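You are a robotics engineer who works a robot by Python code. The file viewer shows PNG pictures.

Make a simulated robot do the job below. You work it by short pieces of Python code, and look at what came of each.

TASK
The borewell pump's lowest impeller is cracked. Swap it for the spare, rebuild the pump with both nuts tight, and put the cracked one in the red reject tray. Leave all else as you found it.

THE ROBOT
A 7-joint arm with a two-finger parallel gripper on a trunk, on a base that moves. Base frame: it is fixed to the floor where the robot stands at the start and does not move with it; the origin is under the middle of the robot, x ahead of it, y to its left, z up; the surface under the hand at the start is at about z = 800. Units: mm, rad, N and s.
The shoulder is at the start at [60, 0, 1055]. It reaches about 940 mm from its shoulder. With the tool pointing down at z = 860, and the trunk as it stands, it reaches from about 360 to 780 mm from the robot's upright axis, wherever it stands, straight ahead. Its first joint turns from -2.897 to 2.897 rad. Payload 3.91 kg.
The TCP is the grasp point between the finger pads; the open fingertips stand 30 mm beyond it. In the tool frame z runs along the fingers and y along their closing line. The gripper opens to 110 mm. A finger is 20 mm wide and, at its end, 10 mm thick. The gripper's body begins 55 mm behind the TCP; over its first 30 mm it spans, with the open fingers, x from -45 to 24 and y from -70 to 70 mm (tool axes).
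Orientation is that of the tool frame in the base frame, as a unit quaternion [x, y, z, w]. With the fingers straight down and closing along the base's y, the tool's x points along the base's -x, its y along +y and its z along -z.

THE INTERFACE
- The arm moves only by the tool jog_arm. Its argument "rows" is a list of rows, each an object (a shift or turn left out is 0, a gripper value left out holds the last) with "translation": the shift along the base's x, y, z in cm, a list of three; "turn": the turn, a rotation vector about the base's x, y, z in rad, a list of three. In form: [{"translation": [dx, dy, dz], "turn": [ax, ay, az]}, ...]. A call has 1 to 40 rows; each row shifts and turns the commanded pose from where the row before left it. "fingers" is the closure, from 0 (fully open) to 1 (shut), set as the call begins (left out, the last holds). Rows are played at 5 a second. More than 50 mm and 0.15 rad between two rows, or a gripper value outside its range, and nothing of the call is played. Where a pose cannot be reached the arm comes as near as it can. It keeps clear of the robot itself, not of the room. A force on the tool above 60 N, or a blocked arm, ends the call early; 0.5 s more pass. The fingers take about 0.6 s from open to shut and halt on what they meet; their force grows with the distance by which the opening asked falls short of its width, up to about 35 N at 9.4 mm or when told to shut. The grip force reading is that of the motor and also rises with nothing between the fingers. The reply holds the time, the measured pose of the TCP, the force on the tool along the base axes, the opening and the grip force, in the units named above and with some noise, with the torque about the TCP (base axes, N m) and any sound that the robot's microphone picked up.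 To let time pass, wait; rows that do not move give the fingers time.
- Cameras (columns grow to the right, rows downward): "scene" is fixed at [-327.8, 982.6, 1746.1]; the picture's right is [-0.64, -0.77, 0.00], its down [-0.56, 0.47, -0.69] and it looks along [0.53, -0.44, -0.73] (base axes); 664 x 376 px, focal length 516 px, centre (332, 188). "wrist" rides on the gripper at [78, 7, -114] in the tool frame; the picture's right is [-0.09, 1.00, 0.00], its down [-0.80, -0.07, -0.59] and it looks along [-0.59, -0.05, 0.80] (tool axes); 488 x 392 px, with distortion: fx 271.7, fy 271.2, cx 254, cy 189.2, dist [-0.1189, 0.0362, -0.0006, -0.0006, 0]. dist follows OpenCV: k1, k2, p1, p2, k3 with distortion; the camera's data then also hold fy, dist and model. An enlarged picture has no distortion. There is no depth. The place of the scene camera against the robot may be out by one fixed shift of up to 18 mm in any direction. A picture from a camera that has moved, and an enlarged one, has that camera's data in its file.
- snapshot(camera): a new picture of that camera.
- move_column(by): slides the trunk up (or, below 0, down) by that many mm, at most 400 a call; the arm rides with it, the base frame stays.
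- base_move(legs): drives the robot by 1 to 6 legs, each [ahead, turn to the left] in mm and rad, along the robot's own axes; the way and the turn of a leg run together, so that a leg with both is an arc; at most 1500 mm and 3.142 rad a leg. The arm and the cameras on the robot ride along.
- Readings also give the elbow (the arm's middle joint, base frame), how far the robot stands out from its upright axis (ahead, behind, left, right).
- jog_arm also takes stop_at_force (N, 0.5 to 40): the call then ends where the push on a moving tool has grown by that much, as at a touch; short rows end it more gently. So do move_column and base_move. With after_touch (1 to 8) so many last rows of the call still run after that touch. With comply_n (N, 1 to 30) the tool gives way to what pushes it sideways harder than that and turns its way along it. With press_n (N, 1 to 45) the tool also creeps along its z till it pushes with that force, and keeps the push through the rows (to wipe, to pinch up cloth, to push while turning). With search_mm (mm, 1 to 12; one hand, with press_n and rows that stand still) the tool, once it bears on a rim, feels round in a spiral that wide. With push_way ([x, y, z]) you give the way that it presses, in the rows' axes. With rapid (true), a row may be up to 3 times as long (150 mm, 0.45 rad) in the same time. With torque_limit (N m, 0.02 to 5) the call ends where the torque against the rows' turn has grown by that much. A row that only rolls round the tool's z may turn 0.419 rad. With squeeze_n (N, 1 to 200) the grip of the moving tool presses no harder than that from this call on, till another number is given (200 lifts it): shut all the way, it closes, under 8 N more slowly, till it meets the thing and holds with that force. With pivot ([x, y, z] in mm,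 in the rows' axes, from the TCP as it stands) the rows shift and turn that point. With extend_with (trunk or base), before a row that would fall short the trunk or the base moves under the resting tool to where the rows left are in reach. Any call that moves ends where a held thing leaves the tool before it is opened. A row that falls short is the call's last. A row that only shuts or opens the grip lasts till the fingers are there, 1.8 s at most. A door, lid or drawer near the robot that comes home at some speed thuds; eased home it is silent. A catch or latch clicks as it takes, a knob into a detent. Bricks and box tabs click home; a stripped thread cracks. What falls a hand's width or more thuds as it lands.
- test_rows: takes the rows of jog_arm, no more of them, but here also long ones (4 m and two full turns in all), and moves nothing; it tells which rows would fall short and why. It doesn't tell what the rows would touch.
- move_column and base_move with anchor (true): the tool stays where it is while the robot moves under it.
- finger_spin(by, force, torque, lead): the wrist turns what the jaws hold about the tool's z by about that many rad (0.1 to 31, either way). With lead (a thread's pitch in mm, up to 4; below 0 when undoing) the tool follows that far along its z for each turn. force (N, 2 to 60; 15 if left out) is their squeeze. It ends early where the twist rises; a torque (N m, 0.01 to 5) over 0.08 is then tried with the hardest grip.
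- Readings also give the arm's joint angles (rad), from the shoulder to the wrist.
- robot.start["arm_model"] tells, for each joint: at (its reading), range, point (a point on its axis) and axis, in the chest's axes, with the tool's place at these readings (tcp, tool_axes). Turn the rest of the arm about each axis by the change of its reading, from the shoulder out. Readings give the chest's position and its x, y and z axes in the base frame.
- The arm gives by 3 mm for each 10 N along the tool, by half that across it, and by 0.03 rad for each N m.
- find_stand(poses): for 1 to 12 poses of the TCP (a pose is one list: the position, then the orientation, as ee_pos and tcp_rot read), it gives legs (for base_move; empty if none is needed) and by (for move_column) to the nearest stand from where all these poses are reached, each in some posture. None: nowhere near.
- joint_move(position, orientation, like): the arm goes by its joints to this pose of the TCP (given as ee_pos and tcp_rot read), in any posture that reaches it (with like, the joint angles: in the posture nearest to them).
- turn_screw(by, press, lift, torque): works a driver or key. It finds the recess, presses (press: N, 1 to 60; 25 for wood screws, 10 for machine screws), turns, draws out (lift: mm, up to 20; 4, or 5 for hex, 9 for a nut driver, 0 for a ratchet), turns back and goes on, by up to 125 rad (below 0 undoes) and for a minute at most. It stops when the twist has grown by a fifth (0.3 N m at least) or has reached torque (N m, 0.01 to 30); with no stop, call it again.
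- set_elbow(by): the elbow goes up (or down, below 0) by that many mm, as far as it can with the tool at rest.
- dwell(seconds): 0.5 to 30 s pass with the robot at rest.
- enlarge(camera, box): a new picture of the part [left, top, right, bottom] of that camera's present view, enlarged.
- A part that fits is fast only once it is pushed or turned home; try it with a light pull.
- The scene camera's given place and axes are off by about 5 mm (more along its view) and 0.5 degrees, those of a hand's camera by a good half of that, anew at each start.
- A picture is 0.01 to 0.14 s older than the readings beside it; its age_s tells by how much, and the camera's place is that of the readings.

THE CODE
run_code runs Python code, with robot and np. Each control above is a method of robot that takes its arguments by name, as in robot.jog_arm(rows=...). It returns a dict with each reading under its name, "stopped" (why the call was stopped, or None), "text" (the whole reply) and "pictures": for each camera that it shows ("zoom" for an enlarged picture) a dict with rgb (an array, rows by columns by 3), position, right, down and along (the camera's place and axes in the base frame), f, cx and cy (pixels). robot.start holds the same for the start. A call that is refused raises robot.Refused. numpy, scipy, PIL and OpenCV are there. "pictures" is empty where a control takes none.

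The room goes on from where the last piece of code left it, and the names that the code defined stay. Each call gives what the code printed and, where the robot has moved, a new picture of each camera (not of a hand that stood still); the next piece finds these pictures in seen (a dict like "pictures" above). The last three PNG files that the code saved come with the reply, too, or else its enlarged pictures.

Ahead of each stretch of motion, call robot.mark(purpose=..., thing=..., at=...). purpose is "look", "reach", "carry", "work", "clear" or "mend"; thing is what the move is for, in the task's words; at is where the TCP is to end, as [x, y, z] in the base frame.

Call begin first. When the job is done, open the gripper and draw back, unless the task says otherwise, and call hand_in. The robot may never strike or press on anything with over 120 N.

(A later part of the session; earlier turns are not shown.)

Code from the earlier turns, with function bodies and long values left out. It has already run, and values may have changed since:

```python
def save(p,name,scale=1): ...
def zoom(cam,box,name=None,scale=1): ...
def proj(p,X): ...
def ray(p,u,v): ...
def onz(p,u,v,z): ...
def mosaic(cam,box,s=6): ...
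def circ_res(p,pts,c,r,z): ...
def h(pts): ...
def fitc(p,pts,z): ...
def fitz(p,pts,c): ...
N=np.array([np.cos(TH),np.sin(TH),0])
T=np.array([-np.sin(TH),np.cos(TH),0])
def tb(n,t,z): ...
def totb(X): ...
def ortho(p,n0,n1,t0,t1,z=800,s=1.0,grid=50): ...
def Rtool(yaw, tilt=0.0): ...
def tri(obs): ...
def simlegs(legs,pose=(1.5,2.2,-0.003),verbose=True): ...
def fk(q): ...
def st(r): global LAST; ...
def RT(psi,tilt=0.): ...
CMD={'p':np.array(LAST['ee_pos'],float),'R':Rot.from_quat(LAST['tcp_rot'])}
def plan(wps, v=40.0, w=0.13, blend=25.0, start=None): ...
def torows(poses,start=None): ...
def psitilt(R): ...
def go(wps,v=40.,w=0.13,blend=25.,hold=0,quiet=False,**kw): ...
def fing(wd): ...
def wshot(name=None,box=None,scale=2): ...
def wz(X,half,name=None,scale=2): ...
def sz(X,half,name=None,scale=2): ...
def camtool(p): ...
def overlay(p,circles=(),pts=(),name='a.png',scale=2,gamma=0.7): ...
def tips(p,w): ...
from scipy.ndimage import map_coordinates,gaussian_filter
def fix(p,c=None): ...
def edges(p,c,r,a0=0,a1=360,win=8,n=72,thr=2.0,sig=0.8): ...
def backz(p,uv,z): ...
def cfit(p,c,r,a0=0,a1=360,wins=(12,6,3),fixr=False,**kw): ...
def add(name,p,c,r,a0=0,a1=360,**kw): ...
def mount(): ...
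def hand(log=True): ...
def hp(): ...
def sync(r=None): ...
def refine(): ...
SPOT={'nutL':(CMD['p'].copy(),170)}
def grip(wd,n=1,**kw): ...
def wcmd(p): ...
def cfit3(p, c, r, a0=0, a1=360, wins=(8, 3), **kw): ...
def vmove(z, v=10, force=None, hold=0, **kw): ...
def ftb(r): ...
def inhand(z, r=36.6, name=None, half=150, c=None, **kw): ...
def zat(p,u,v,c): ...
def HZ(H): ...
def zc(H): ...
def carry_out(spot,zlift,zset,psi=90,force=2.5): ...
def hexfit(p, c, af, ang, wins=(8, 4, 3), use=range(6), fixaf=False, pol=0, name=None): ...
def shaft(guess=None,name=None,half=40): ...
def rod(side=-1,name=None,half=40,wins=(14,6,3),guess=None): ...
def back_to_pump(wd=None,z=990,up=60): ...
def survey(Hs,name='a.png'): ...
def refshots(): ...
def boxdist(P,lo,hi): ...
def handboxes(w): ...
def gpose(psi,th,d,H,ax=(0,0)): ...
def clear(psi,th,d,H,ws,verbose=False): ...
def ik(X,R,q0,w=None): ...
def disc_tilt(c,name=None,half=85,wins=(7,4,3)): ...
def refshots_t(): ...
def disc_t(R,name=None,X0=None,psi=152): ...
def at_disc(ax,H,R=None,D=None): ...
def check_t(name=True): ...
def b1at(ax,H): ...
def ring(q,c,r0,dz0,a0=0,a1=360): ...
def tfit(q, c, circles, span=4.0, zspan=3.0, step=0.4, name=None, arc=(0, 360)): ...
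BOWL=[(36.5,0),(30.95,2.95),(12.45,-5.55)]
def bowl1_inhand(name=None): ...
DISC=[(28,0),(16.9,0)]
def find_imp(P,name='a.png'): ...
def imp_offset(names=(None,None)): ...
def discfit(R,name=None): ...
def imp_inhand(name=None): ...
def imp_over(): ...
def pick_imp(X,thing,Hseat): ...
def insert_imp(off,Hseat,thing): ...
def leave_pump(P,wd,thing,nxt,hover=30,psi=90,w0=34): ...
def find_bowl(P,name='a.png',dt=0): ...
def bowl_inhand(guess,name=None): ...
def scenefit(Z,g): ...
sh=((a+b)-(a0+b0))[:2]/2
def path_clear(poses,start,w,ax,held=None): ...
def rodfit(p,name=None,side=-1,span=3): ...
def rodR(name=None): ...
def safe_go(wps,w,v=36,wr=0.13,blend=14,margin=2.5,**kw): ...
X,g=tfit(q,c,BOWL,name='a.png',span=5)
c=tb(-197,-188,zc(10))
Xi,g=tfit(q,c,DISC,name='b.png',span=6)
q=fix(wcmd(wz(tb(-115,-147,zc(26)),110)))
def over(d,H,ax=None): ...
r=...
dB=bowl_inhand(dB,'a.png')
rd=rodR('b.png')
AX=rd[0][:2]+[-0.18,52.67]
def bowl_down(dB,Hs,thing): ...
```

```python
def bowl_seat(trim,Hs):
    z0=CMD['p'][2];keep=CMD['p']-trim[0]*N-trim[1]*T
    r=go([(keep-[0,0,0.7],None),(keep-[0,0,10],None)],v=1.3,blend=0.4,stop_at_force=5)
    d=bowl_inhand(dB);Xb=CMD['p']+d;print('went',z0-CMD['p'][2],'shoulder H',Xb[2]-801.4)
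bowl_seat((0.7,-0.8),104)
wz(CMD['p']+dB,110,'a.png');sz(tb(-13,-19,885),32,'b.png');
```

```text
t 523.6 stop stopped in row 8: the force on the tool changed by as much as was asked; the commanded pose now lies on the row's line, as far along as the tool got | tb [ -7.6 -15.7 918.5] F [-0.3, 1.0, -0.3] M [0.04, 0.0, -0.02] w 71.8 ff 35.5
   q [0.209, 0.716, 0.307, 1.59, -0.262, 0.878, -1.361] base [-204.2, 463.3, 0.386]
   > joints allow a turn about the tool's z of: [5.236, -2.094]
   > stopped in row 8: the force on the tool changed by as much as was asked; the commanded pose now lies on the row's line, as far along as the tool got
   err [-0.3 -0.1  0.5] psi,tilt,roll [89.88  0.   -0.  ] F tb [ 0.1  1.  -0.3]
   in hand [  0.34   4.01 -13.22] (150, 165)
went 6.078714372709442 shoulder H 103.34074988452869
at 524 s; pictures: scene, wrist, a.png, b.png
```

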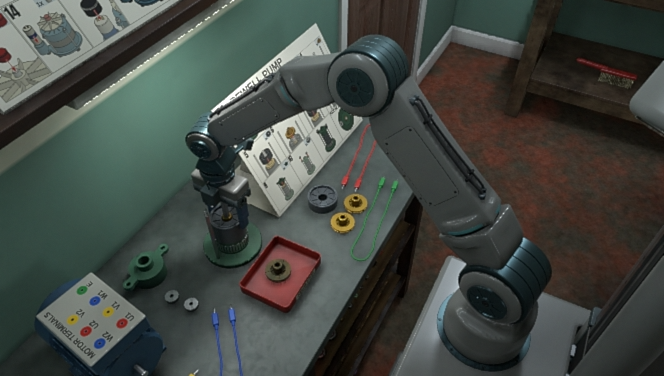

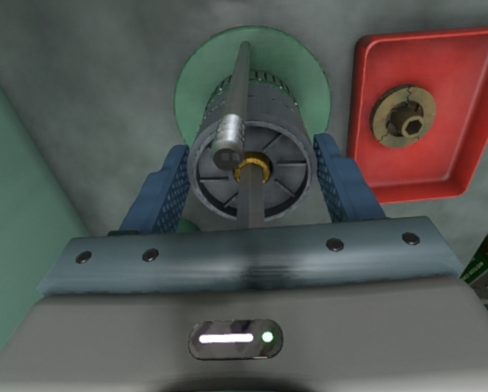

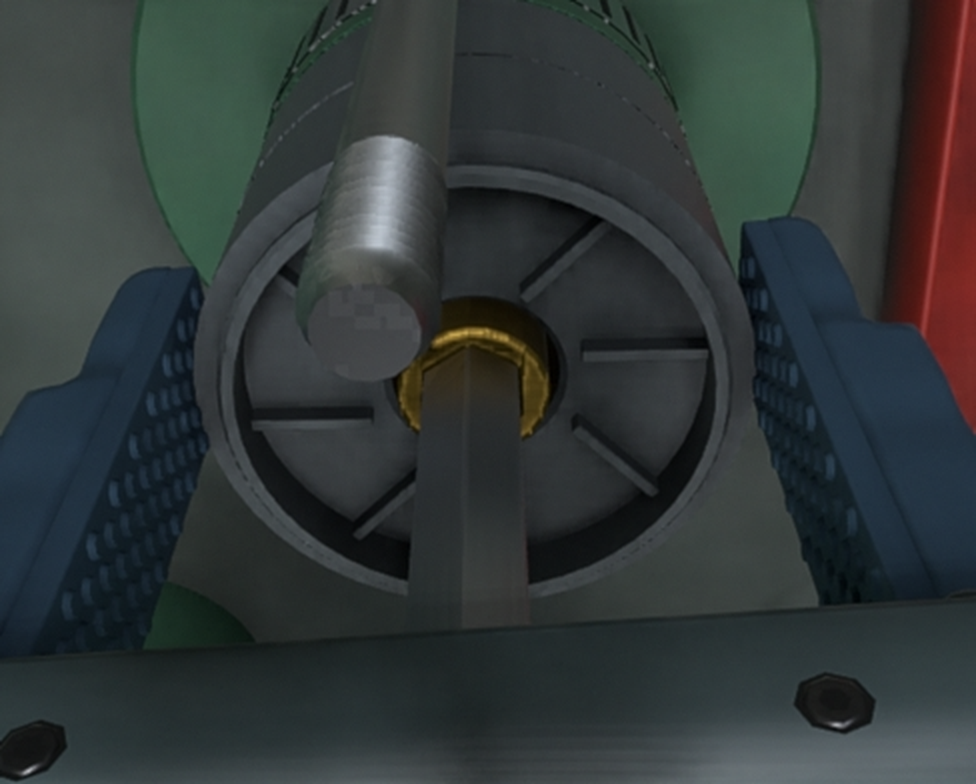

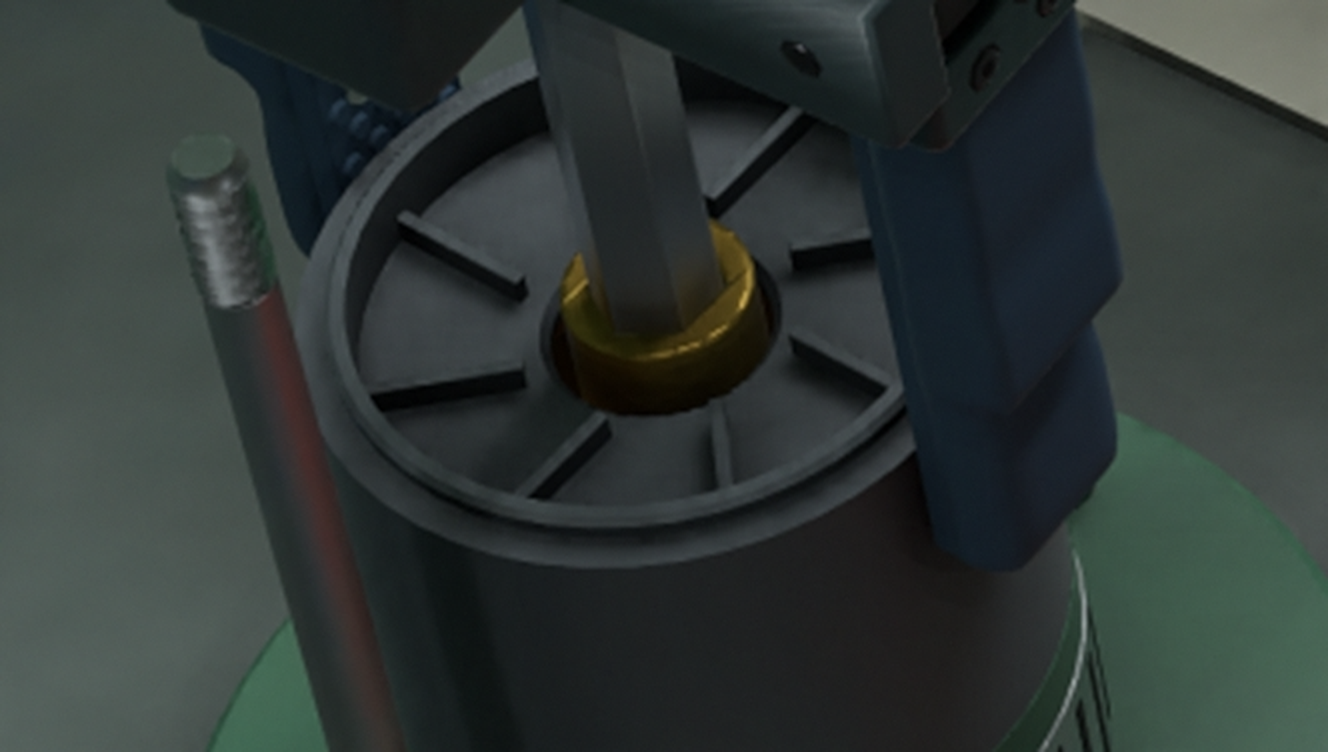

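```python
def leave_pump(P,w0,w1,thing,nxt,hover=30,psi=90):
    robot.mark(purpose='clear',thing=thing,at=(CMD['p']*[1,1,0]+[0,0,1040]).tolist())
    grip(w0)
    top=CMD['p'].copy();top[2]=1042
    if w1<w0: r=go([(top-[0,0,10],RT(90))],v=32);wps=[]
    else: wps=[(top,RT(90))]
    robot.mark(purpose='reach',thing=nxt,at=P.tolist())
    u=(P-top)*[1,1,0];u/=np.linalg.norm(u);mid=top+u*115;mid[2]=1035
    wps+=[(mid,RT((90+psi)/2)),(P+[0,0,115],RT(psi)),(P+[0,0,hover],RT(psi))]
    return safe_go(wps,max(w0,w1),v=34,blend=14,hold=2,fingers=fing(w1))
leave_pump(SPOT['imp3'][0],86,34,'middle bowl','third impeller',28)
X=find_imp(SPOT['imp3'][0])
sz(tb(-13,-19,885),32,'b.png');
```

```text
t 524.1 stop None | tb [ -7.6 -15.6 918.3] F [0.4, -0.5, -0.1] M [0.0, 0.06, -0.01] w 85.7 ff 0.2
   q [0.209, 0.716, 0.307, 1.59, -0.262, 0.878, -1.361] base [-204.2, 463.3, 0.386]
   > mean force: [0.1, 0.14, 0.13]
   > joints allow a turn about the tool's z of: [5.236, -2.094]
t 525.7 stop None | tb [  -7.   -15.8 1032.9] F [0.3, -0.5, 0.3] M [0.0, 0.02, 0.03] w 85.7 ff 0.0
   q [0.234, 0.572, 0.347, 1.48, -0.206, 1.124, -1.403] base [-204.2, 463.3, 0.386]
   > joints allow a turn about the tool's z of: [5.236, -2.094]
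   err [ 0.3 -0.3  0.9] psi,tilt,roll [89.88  0.   -0.  ] F tb [ 0.1 -0.6  0.3]
   clearance (np.float64(22.0), 'tip-1', 'rodR', array([ -52.,  -56., 1034.]))
t 529.0 stop None | tb [-198.8 -189.5  873.6] F [-0.1, 0.4, -0.2] M [0.01, -0.01, -0.01] w 34.2 ff 0.1
   q [0.616, 0.501, 0.215, 2.18, -0.225, 0.482, -1.782] base [-204.2, 463.3, 0.386]
   > mean force: [0.12, -0.21, -0.45]
   > joints allow a turn about the tool's z of: [6.109, -2.094]
   err [-1.8 -1.5  0.8] psi,tilt,roll [ 8.988e+01  6.000e-02 -9.000e-02] F tb [ 0.1  0.4 -0.2]
   impeller [-195.07 -186.11  809.84] (115, 125)
at 529 s; pictures: scene, wrist, a.png, b.png
```

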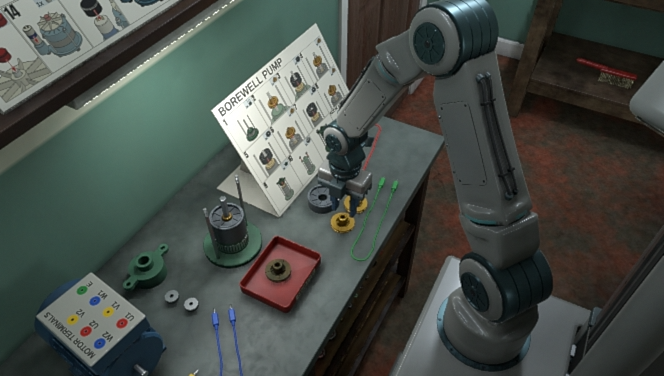

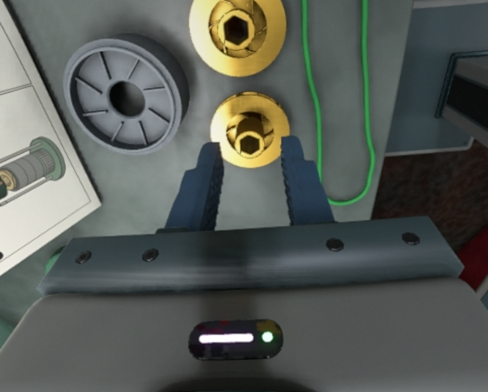

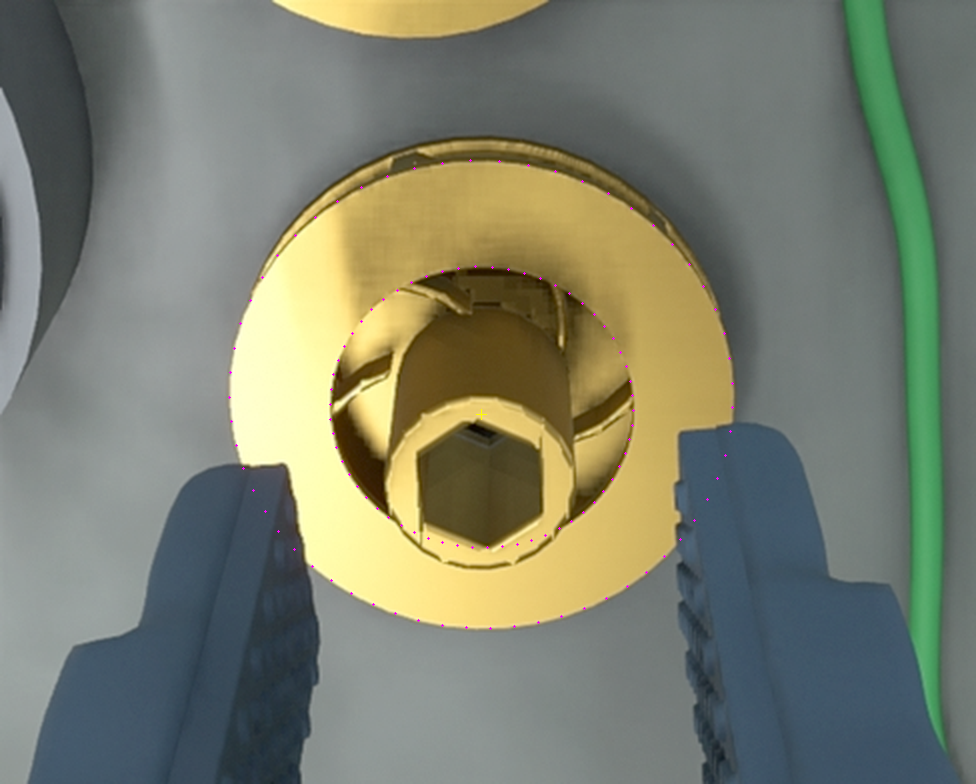

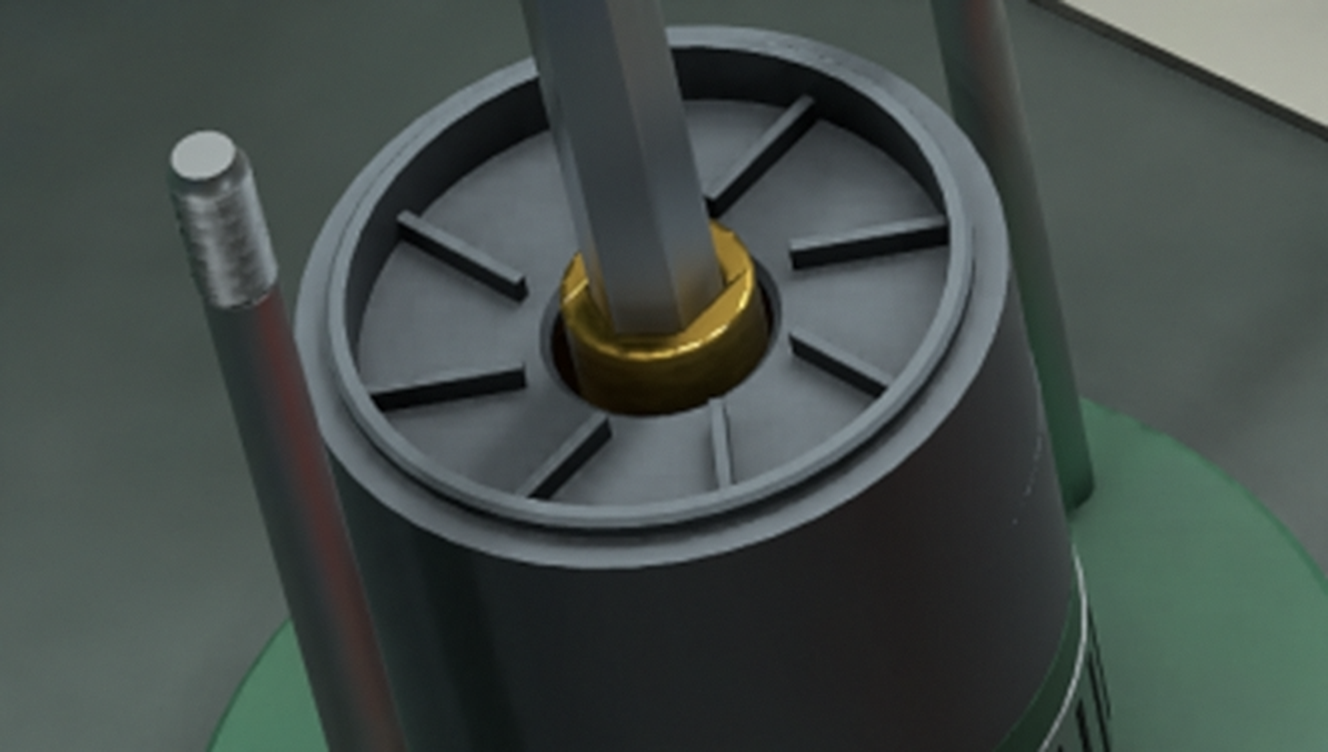

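```python
print(AX, totb(CMD[0]) if isinstance(CMD,(list,tuple)) else CMD, totb(X))
```

```text
[ -7.15047579 -13.77571529] {'p': array([256.10847673, 468.85334254, 872.80582125]), 'R': Rotation.from_matrix(array([[ 0.36347936, -0.93160225,  0.        ],
                            [-0.93160225, -0.36347936,  0.        ],
                            [-0.        ,  0.        , -1.        ]]))} [-195.07443001 -186.11495212  809.84170838]
at 529 s; pictures: none, as the robot has not moved
```

```python
p=wshot('a.png')
q=sz(tb(-13,-19,880),110,'b.png')
```

```text
at 529 s; pictures: a.png, b.png
```

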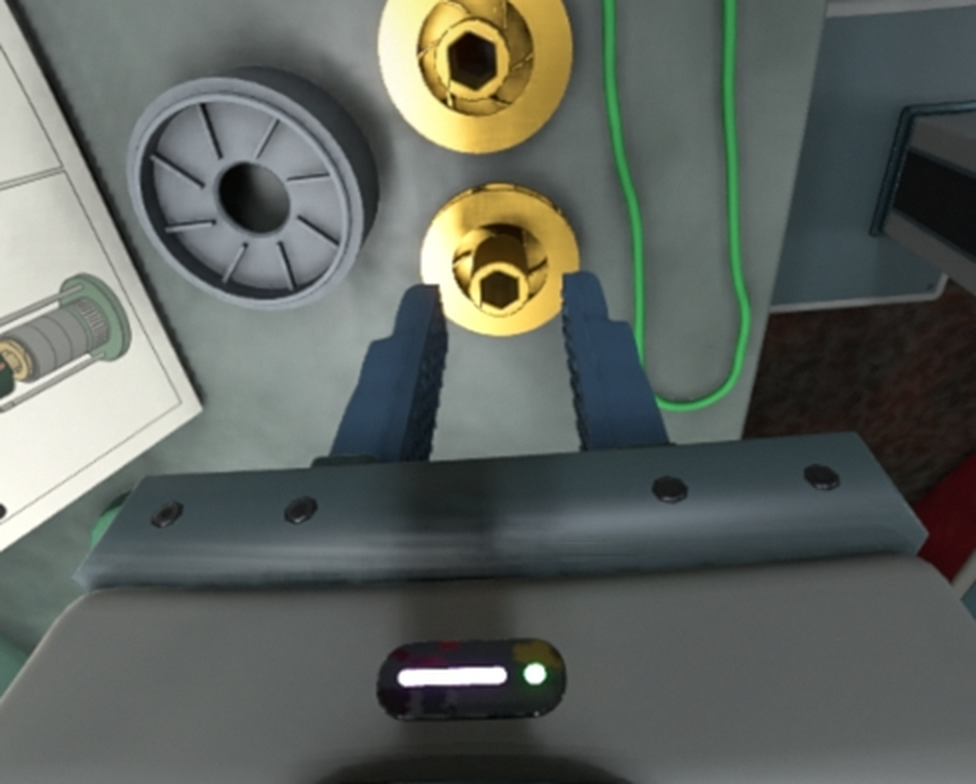

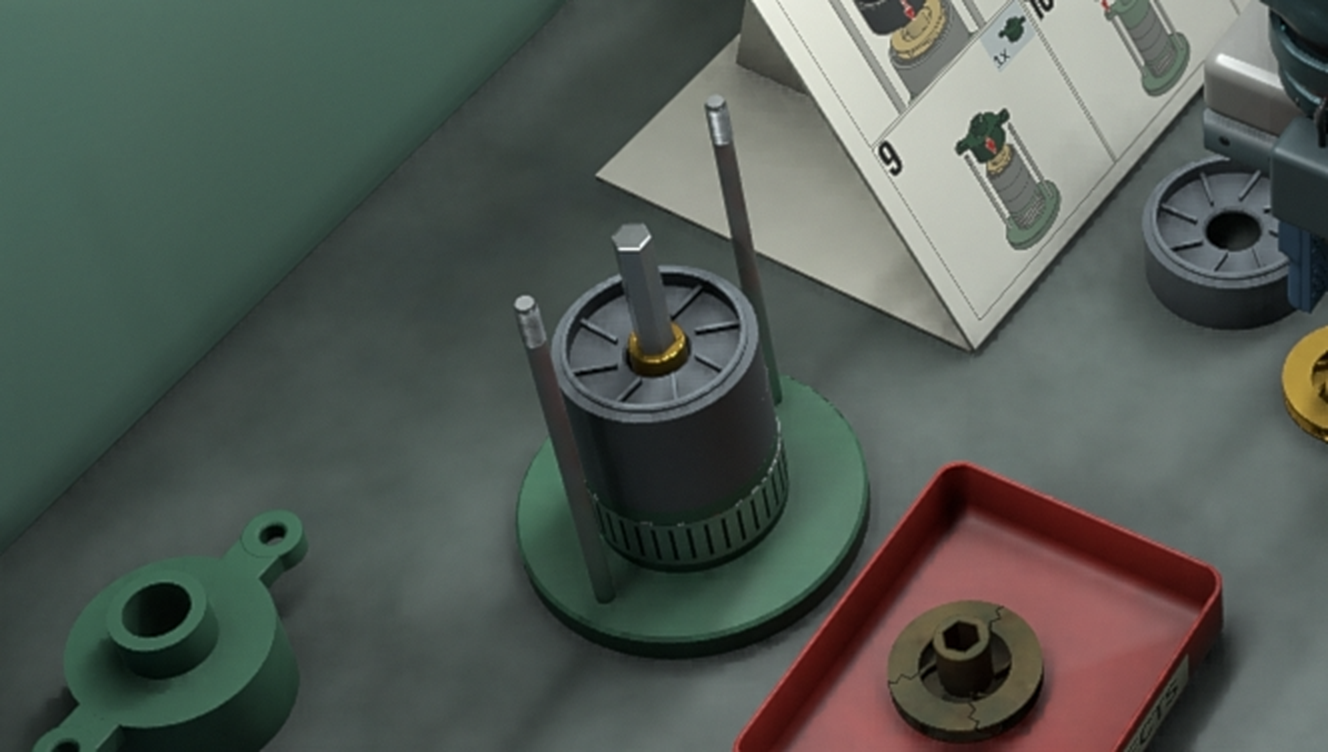

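```python
def imp_over():
    d=imp_inhand()
    assert abs(d[0])<1 and abs(d[1])<3 and abs(d[2]+35)<2.5
    tg=lambda n,t,H: tb(AX[0]+n-d[0],AX[1]+t-d[1],zc(H)-d[2])
    r=safe_go([(CMD['p']+[0,0,90],RT(90)),(tg(-65,-17,205),RT(90)),(tg(0,0,203),RT(90)),(tg(0,0,176),RT(90))],20,v=32,blend=20,hold=3)
    assert not r['stopped']
def pick_imp(X,thing,Hseat):
    r=go([(X+[0,0,35]-0.2*N,RT(90))],v=8)
    robot.mark(purpose='carry',thing=thing,at=tb(AX[0],AX[1],HZ(Hseat+13)).tolist())
    r=grip(0,4)
    r=vmove(CMD['p'][2]+24,v=4)
    assert not r['stopped']
    imp_over()
def imp_offset(names=(None,None)):
    global AX
    d=imp_inhand(names[0]);rd=rodR(names[1])
    disc=totb(CMD['p'])+d;ax=rd[0][:2]+[-0.18,52.67];off=disc[:2]-ax
    hs=hexfit(fix(wcmd(wshot(None,[210,130,292,196]))),tb(*disc)+[0,0,16],13.2,0,wins=(10,5,3))
    print('   rod',rd[0].round(2),round(rd[1],2),rd[2],'axis',ax.round(2),'offset',off.round(2),'hex',round(hs[2],1),hs[3],'hub-disc',(totb(hs[0])-disc).round(2));return off
pick_imp(X,'third impeller',104)
off=imp_offset(('a.png','b.png'))
```

```text
t 530.5 stop None | tb [-195.5 -187.6  846.6] F [-0.1, -0.7, 0.2] M [-0.01, 0.0, -0.01] w 34.2 ff 0.1
   q [0.585, 0.571, 0.187, 2.175, -0.253, 0.419, -1.751] base [-204.2, 463.3, 0.386]
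   > joints allow a turn about the tool's z of: [6.109, -2.094]
   err [-0.3 -1.4  1.8] psi,tilt,roll [ 8.988e+01  6.000e-02 -9.000e-02] F tb [-0.3 -0.6  0.2]
t 531.7 stop None | tb [-195.5 -187.5  846.3] F [0.5, 0.8, 0.6] M [-0.03, 0.07, -0.04] w 18.9 ff 34.6
   q [0.585, 0.571, 0.187, 2.173, -0.253, 0.421, -1.751] base [-204.2, 463.3, 0.386]
   > mean force: [-0.74, 0.01, 0.41]
   > joints allow a turn about the tool's z of: [6.109, -2.094]
t 533.8 stop None | tb [-195.  -188.6  868.5] F [0.2, 0.2, -1.8] M [0.01, -0.01, 0.0] w 18.9 ff 35.4
   q [0.609, 0.515, 0.215, 2.171, -0.232, 0.478, -1.768] base [-204.2, 463.3, 0.386]
   > joints allow a turn about the tool's z of: [6.109, -2.094]
   cmd [-195.27 -186.11  868.84] F tb [ 0.3  0.1 -1.8]
   in hand [  0.38   0.54 -34.88] (56, 58)
   clearance (np.float64(21.5), 'tip-1', 'shaft', array([  -8.,  -14., 1012.]))
t 537.2 stop None | tb [  -7.6  -14.8 1012.4] F [0.3, 0.2, -1.3] M [0.0, -0.01, 0.01] w 18.9 ff 35.5
   q [0.239, 0.593, 0.356, 1.51, -0.223, 1.08, -1.388] base [-204.2, 463.3, 0.386]
   > mean force: [-0.05, 0.1, -1.05]
   > joints allow a turn about the tool's z of: [5.236, -2.094]
   err [-0.1 -0.5  0.1] psi,tilt,roll [89.88  0.13 -0.19] F tb [ 0.4  0.1 -1.3]
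   in hand [  0.37   0.54 -34.83] (57, 57)
   rod [ -6.11 -65.58 980.4 ] 2.95 (72, 72) axis [ -6.29 -12.91] offset [-0.87 -0.87] hex 0.7 (36, 38) hub-disc [-0.07  0.16 16.  ]
at 537 s; pictures: scene, wrist, a.png, b.png
```

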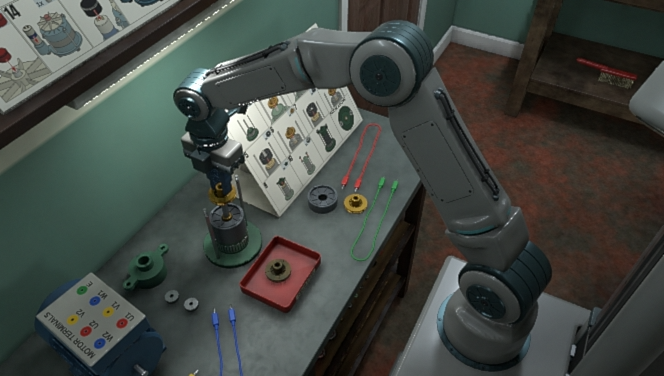

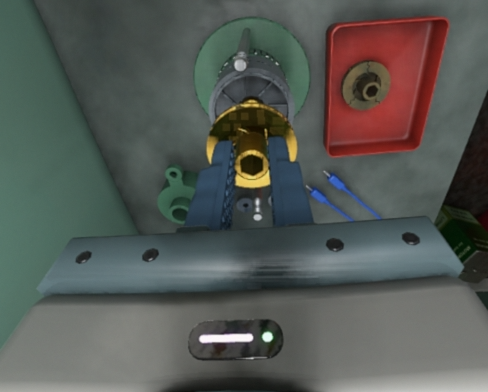

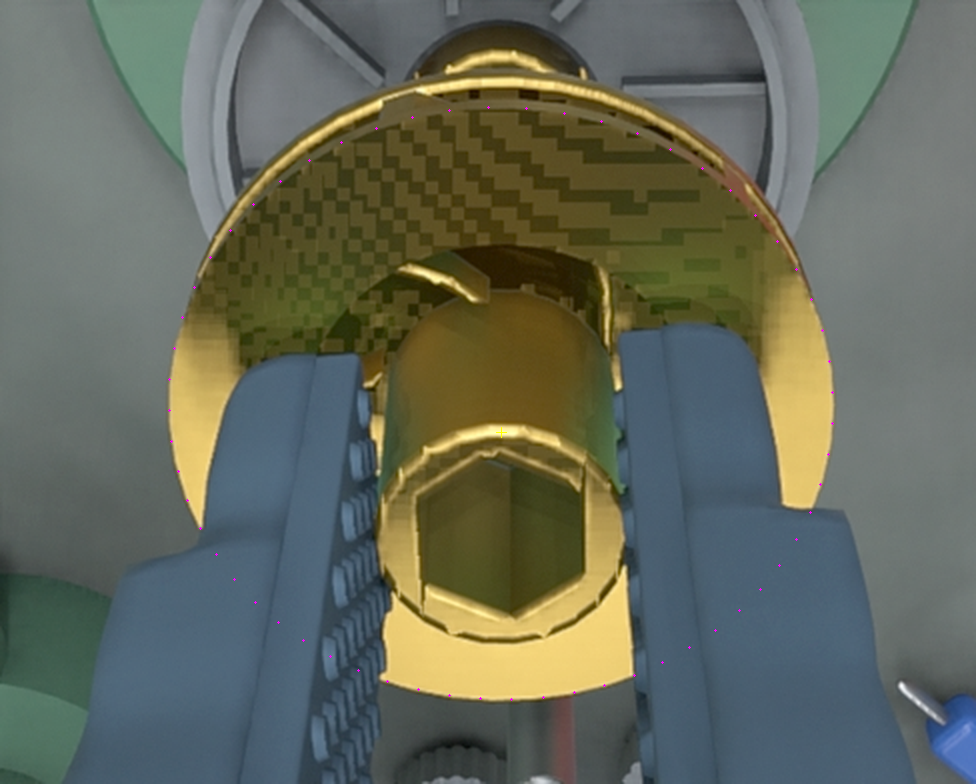

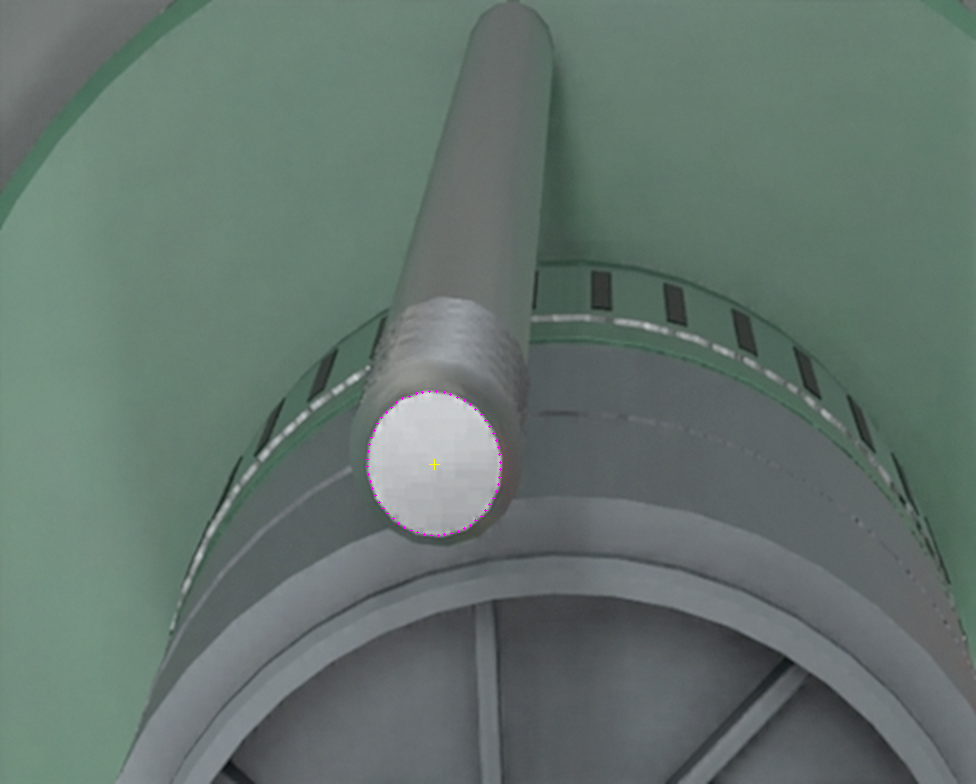

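```python
AX=np.array([-6.29,-12.91])
ok=insert_imp(off,104,'third impeller');print(ok)
d=imp_inhand('a.png');print('disc H',CMD['p'][2]+d[2]-801.4)
```

```text
t 539.5 stop None | tb [ -6.8 -13.7 999. ] F [1.2, -0.6, -0.5] M [-0.03, 0.01, 0.03] w 18.9 ff 35.2
   q [0.236, 0.611, 0.353, 1.524, -0.229, 1.049, -1.382] base [-204.2, 463.3, 0.386]
   > joints allow a turn about the tool's z of: [5.236, -2.094]
   err [-0.2 -0.2  0.7] psi,tilt,roll [ 8.988e+01  6.000e-02 -9.000e-02] F tb [ 0.9 -1.  -0.5]
t 541.8 stop None | tb [ -7.3 -14.3 957.2] F [-0.2, 0.2, -0.8] M [-0.02, 0.03, 0.02] w 18.9 ff 35.0
   q [0.225, 0.665, 0.335, 1.562, -0.251, 0.96, -1.365] base [-204.2, 463.3, 0.386]
   > joints allow a turn about the tool's z of: [5.236, -2.094]
   cmd [ -6.66 -13.45 956.28] F tb [-0.1  0.3 -0.8]
t 544.0 stop stopped in row 9: the force on the tool changed by as much as was asked; the commanded pose now lies on the row's line, as far along as the tool got | tb [ -6.8 -12.8 949.9] F [-0.5, 1.0, 0.7] M [0.05, 0.04, 0.0] w 18.9 ff 35.0
   q [0.223, 0.674, 0.333, 1.567, -0.255, 0.944, -1.363] base [-204.2, 463.3, 0.386]
   > joints allow a turn about the tool's z of: [5.236, -2.094]
   > stopped in row 9: the force on the tool changed by as much as was asked; the commanded pose now lies on the row's line, as far along as the tool got
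   cmd [ -6.66 -13.45 949.94] F tb [-0.1  1.1  0.7]
went 62.338945928710814 of 62
True
   in hand [  0.32   0.39 -34.68] (42, 51)
disc H 113.86357511472465
at 544 s; pictures: scene, wrist, a.png
```

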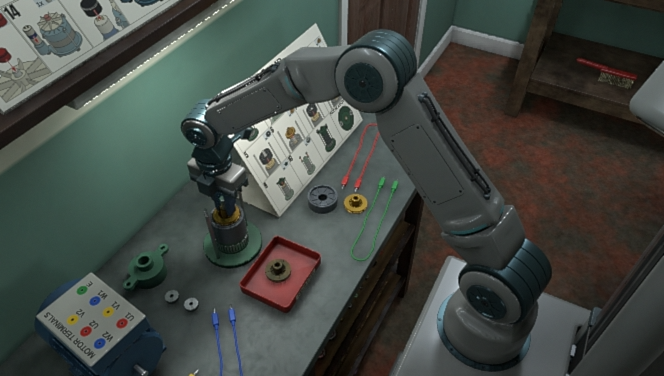

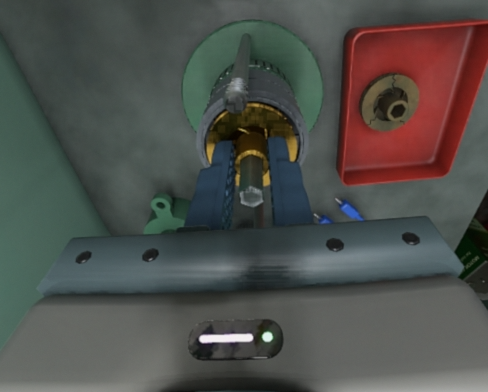

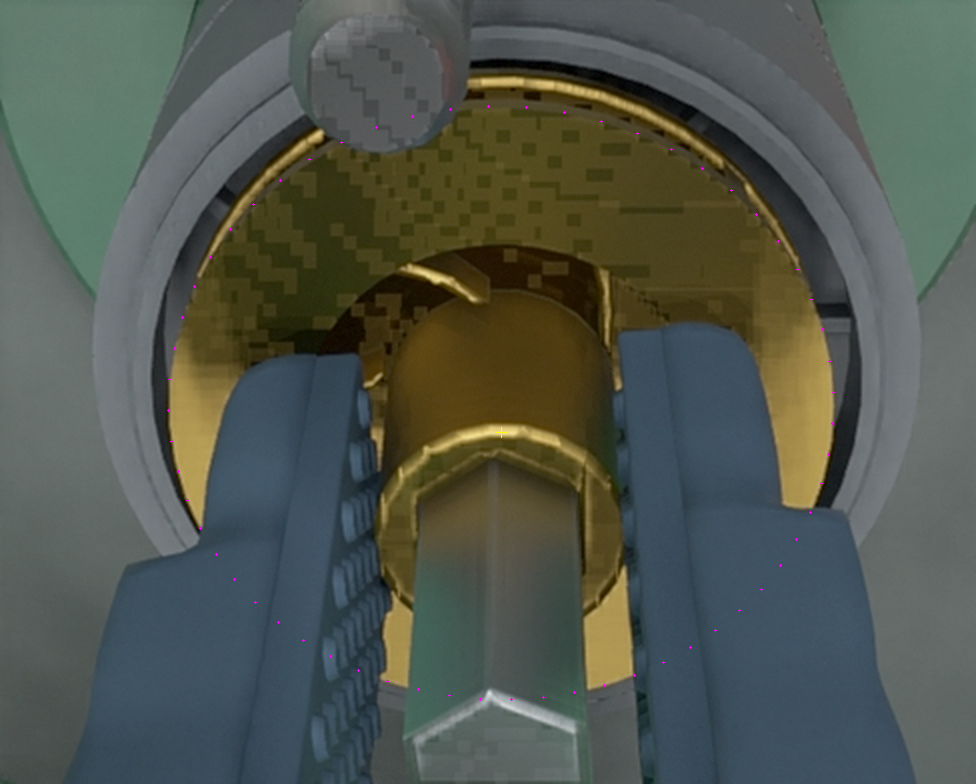

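```python
P=SPOT['bowl3'][0].copy()
r=leave_pump(P,34,84,'third impeller','top bowl',hover=36)
X=find_bowl(P,dt=1.3)
wshot('b.png')
```

```text
t 544.6 stop None | tb [ -6.4 -14.9 949.7] F [-0.4, 0.1, -1.1] M [-0.01, -0.04, 0.01] w 34.0 ff 0.1
   q [0.225, 0.675, 0.333, 1.566, -0.255, 0.946, -1.365] base [-204.2, 463.3, 0.386]
   > mean force: [-0.5, 0.44, 0.26]
   > joints allow a turn about the tool's z of: [5.236, -2.094]
   clearance (np.float64(25.6), 'box', 'rodL', array([ -7., -13., 950.]))
t 548.3 stop None | tb [-120.9 -227.   871.7] F [-0.7, 0.0, -0.1] M [0.02, -0.01, 0.0] w 84.4 ff 0.0
   q [0.63, 0.651, 0.246, 1.883, -0.253, 0.641, -1.785] base [-204.2, 463.3, 0.386]
   > mean force: [0.15, -0.09, -0.47]
   > joints allow a turn about the tool's z of: [5.934, -1.92]
   err [ 1.1 -2.  -0.9] psi,tilt,roll [ 8.988e+01  3.000e-02 -2.500e-01] F tb [-0.7  0.3 -0.1]
   bowl [-122.23 -221.22  828.38] (196, 198)
at 548 s; pictures: scene, wrist, a.png, b.png
```

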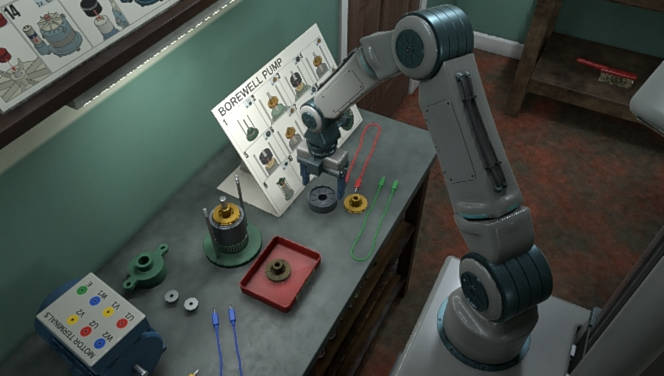

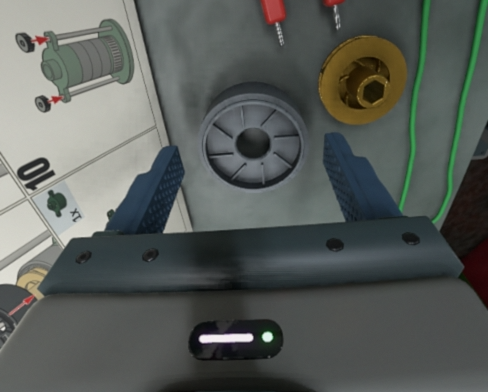

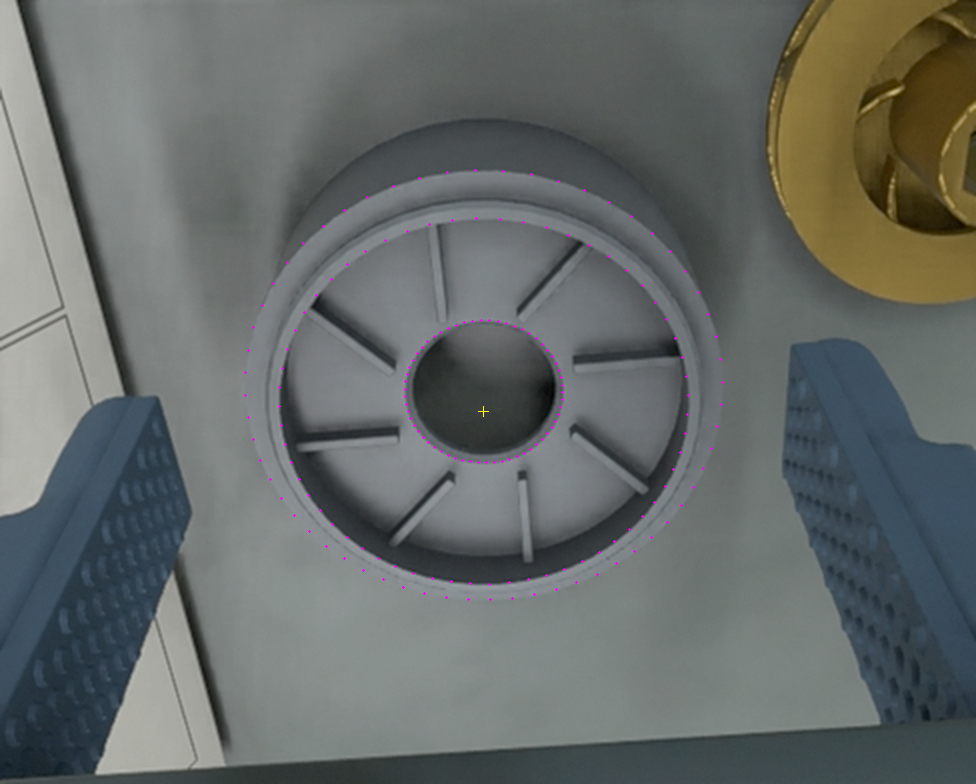

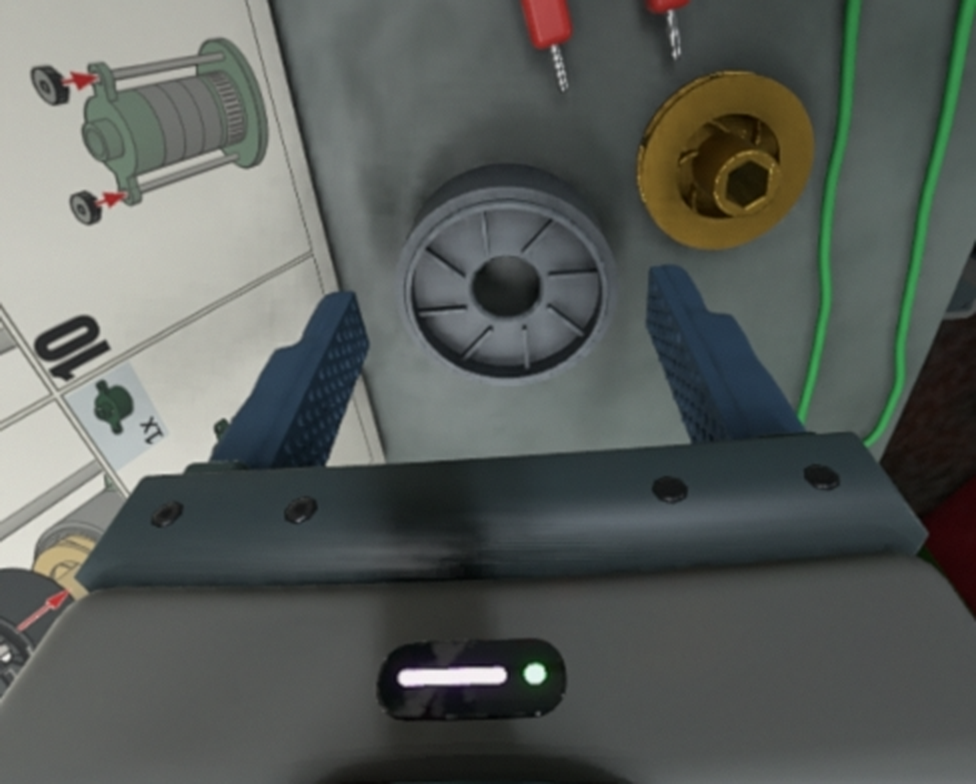

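```python
r=go([(X+[0,0,10.5]-0.5*T-0.2*N,RT(90))],v=8,stop_at_force=8)
assert not r['stopped']
robot.mark(purpose='carry',thing='top bowl',at=tb(AX[0],AX[1],zc(130)+10).tolist())
r=grip(0,4)
r=vmove(CMD['p'][2]+28,v=4)
assert not r['stopped']
dB=bowl_inhand(np.array([0,0,-10.5]),'a.png')
assert abs(dB@N)<1.5 and abs(dB@T)<3.5 and abs(dB[2]+10.5)<3
r=safe_go([(CMD['p']+[0,0,90],RT(90)),(over(dB,222,AX+[-70,-15]),RT(90)),(over(dB,220),RT(90)),(over(dB,188),RT(90))],72,v=30,blend=18,hold=3)
assert not r['stopped']
dB=bowl_inhand(dB,'a.png');rd=rodR('b.png');print(rd, 'axis',rd[0][:2]+[-0.18,52.67],'bowl',totb(CMD['p']+dB))
```

```text
t 550.3 stop None | tb [-123.6 -222.3  837. ] F [0.2, 0.0, -0.9] M [0.01, 0.02, 0.02] w 84.4 ff 0.1
   q [0.606, 0.716, 0.222, 1.892, -0.276, 0.567, -1.758] base [-204.2, 463.3, 0.386]
   > joints allow a turn about the tool's z of: [5.934, -1.92]
   err [-1.2 -0.5 -1.9] psi,tilt,roll [ 8.988e+01  3.000e-02 -2.500e-01] F tb [ 0.2 -0.1 -0.9]
t 551.4 stop None | tb [-121.4 -223.2  837. ] F [0.2, -0.5, 0.5] M [0.02, -0.02, 0.0] w 71.9 ff 35.0
   q [0.606, 0.714, 0.222, 1.892, -0.276, 0.567, -1.758] base [-204.2, 463.3, 0.386]
   > mean force: [-0.12, -0.14, 0.07]
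   > joints allow a turn about the tool's z of: [5.934, -1.92]
t 553.7 stop None | tb [-121.3 -222.3  866.5] F [0.3, -0.6, -1.0] M [0.02, 0.03, 0.02] w 71.9 ff 34.8
   q [0.621, 0.656, 0.244, 1.892, -0.258, 0.627, -1.77] base [-204.2, 463.3, 0.386]
   > joints allow a turn about the tool's z of: [5.934, -1.92]
   cmd [-122.43 -221.72  866.88] F tb [ 0.1 -0.7 -1. ]
   in hand [  0.32  -0.25 -10.4 ] (190, 196)
   clearance (np.float64(30.3), 'tip-1', 'rodR', array([ -83.,  -56., 1022.]))
t 557.5 stop None | tb [ -6.  -12.8 998.9] F [-0.4, -0.1, -0.7] M [-0.02, 0.0, -0.01] w 71.9 ff 35.6
   q [0.239, 0.614, 0.361, 1.518, -0.237, 1.056, -1.377] base [-204.2, 463.3, 0.386]
   > mean force: [0.11, 0.0, -0.82]
   > joints allow a turn about the tool's z of: [5.236, -2.094]
   err [ 0.6 -0.1 -0.9] psi,tilt,roll [ 8.988e+01  3.000e-02 -2.500e-01] F tb [-0.4  0.1 -0.7]
   in hand [  0.31  -0.25 -10.36] (191, 204)
(array([ -6.44932116, -64.68919704, 980.4       ]), np.float64(2.976846249474899), (69, 69)) axis [ -6.62932116 -12.01919704] bowl [ -6.29116815 -12.91256485 989.43621106]
at 558 s; pictures: scene, wrist, a.png, b.png
```

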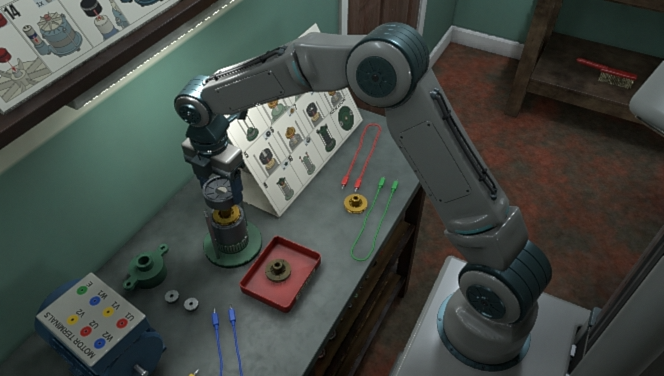

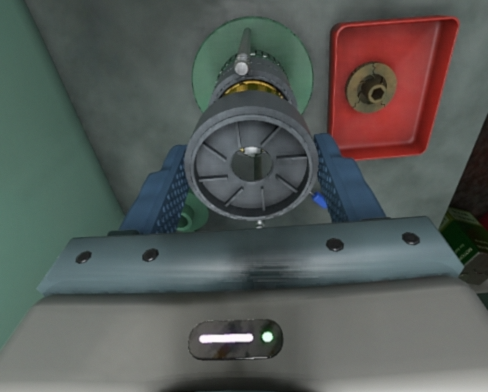

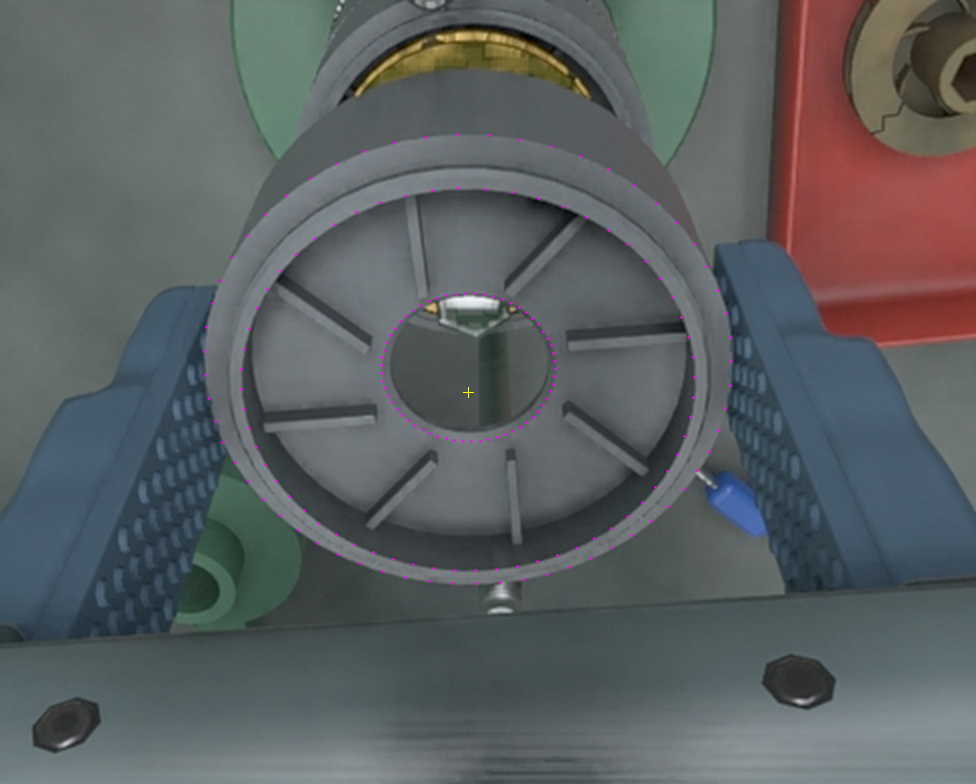

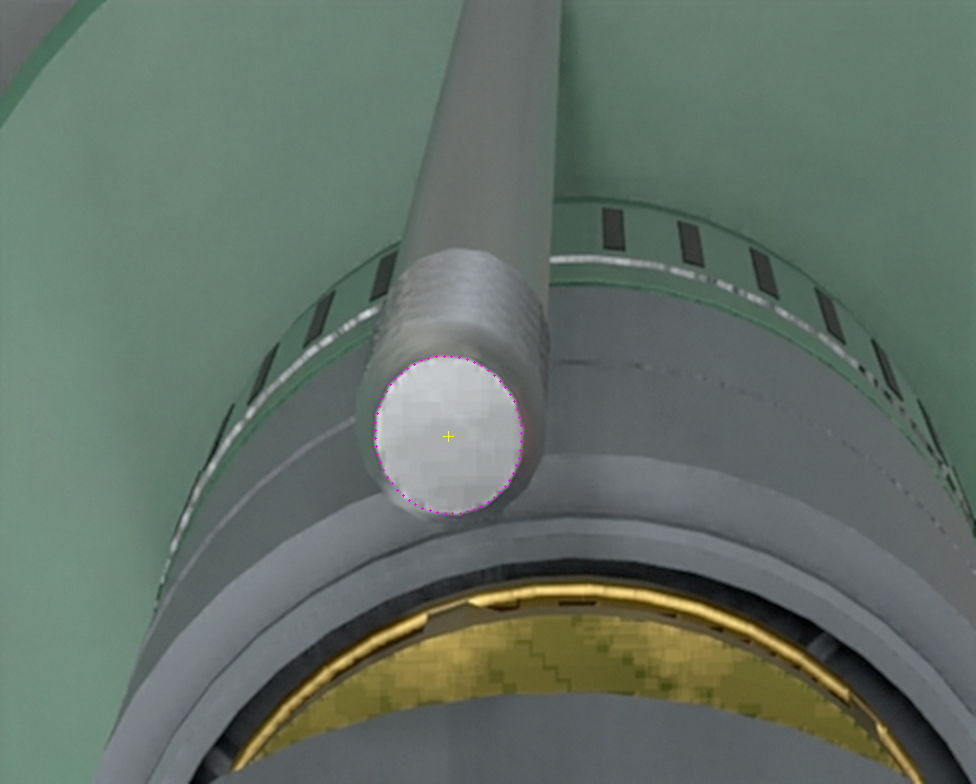

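```python
AX=rd[0][:2]+[-0.18,52.67]
off=bowl_down(dB,130,'top bowl')
```

```text
clearance (np.float64(28.7), 'tip-1', 'shaft', array([ -7., -12., 970.]))
t 558.9 stop None | tb [ -9.  -12.6 968. ] F [0.5, 0.5, -0.6] M [-0.01, -0.05, -0.01] w 71.9 ff 35.1
   q [0.232, 0.648, 0.351, 1.557, -0.251, 0.988, -1.363] base [-204.2, 463.3, 0.386]
   > joints allow a turn about the tool's z of: [5.236, -2.094]
   err [-2.  -0.8 -1.8] psi,tilt,roll [89.88  0.1  -0.35] F tb [ 0.6  0.3 -0.6]
t 560.9 stop None | tb [ -6.3 -12.6 945.9] F [0.2, 0.8, -0.6] M [0.0, -0.01, 0.03] w 71.9 ff 35.0
   q [0.227, 0.682, 0.34, 1.567, -0.264, 0.941, -1.354] base [-204.2, 463.3, 0.386]
   > joints allow a turn about the tool's z of: [5.236, -2.094]
   cmd [ -6.94 -11.77 947.26] F tb [ 0.5  0.7 -0.6]
   in hand [  0.35  -0.25 -10.37] (187, 191)
   hub r 9.86 (57, 57) bowl minus hub [ 0.18 -1.59]
at 561 s; pictures: scene, wrist, a.png
```

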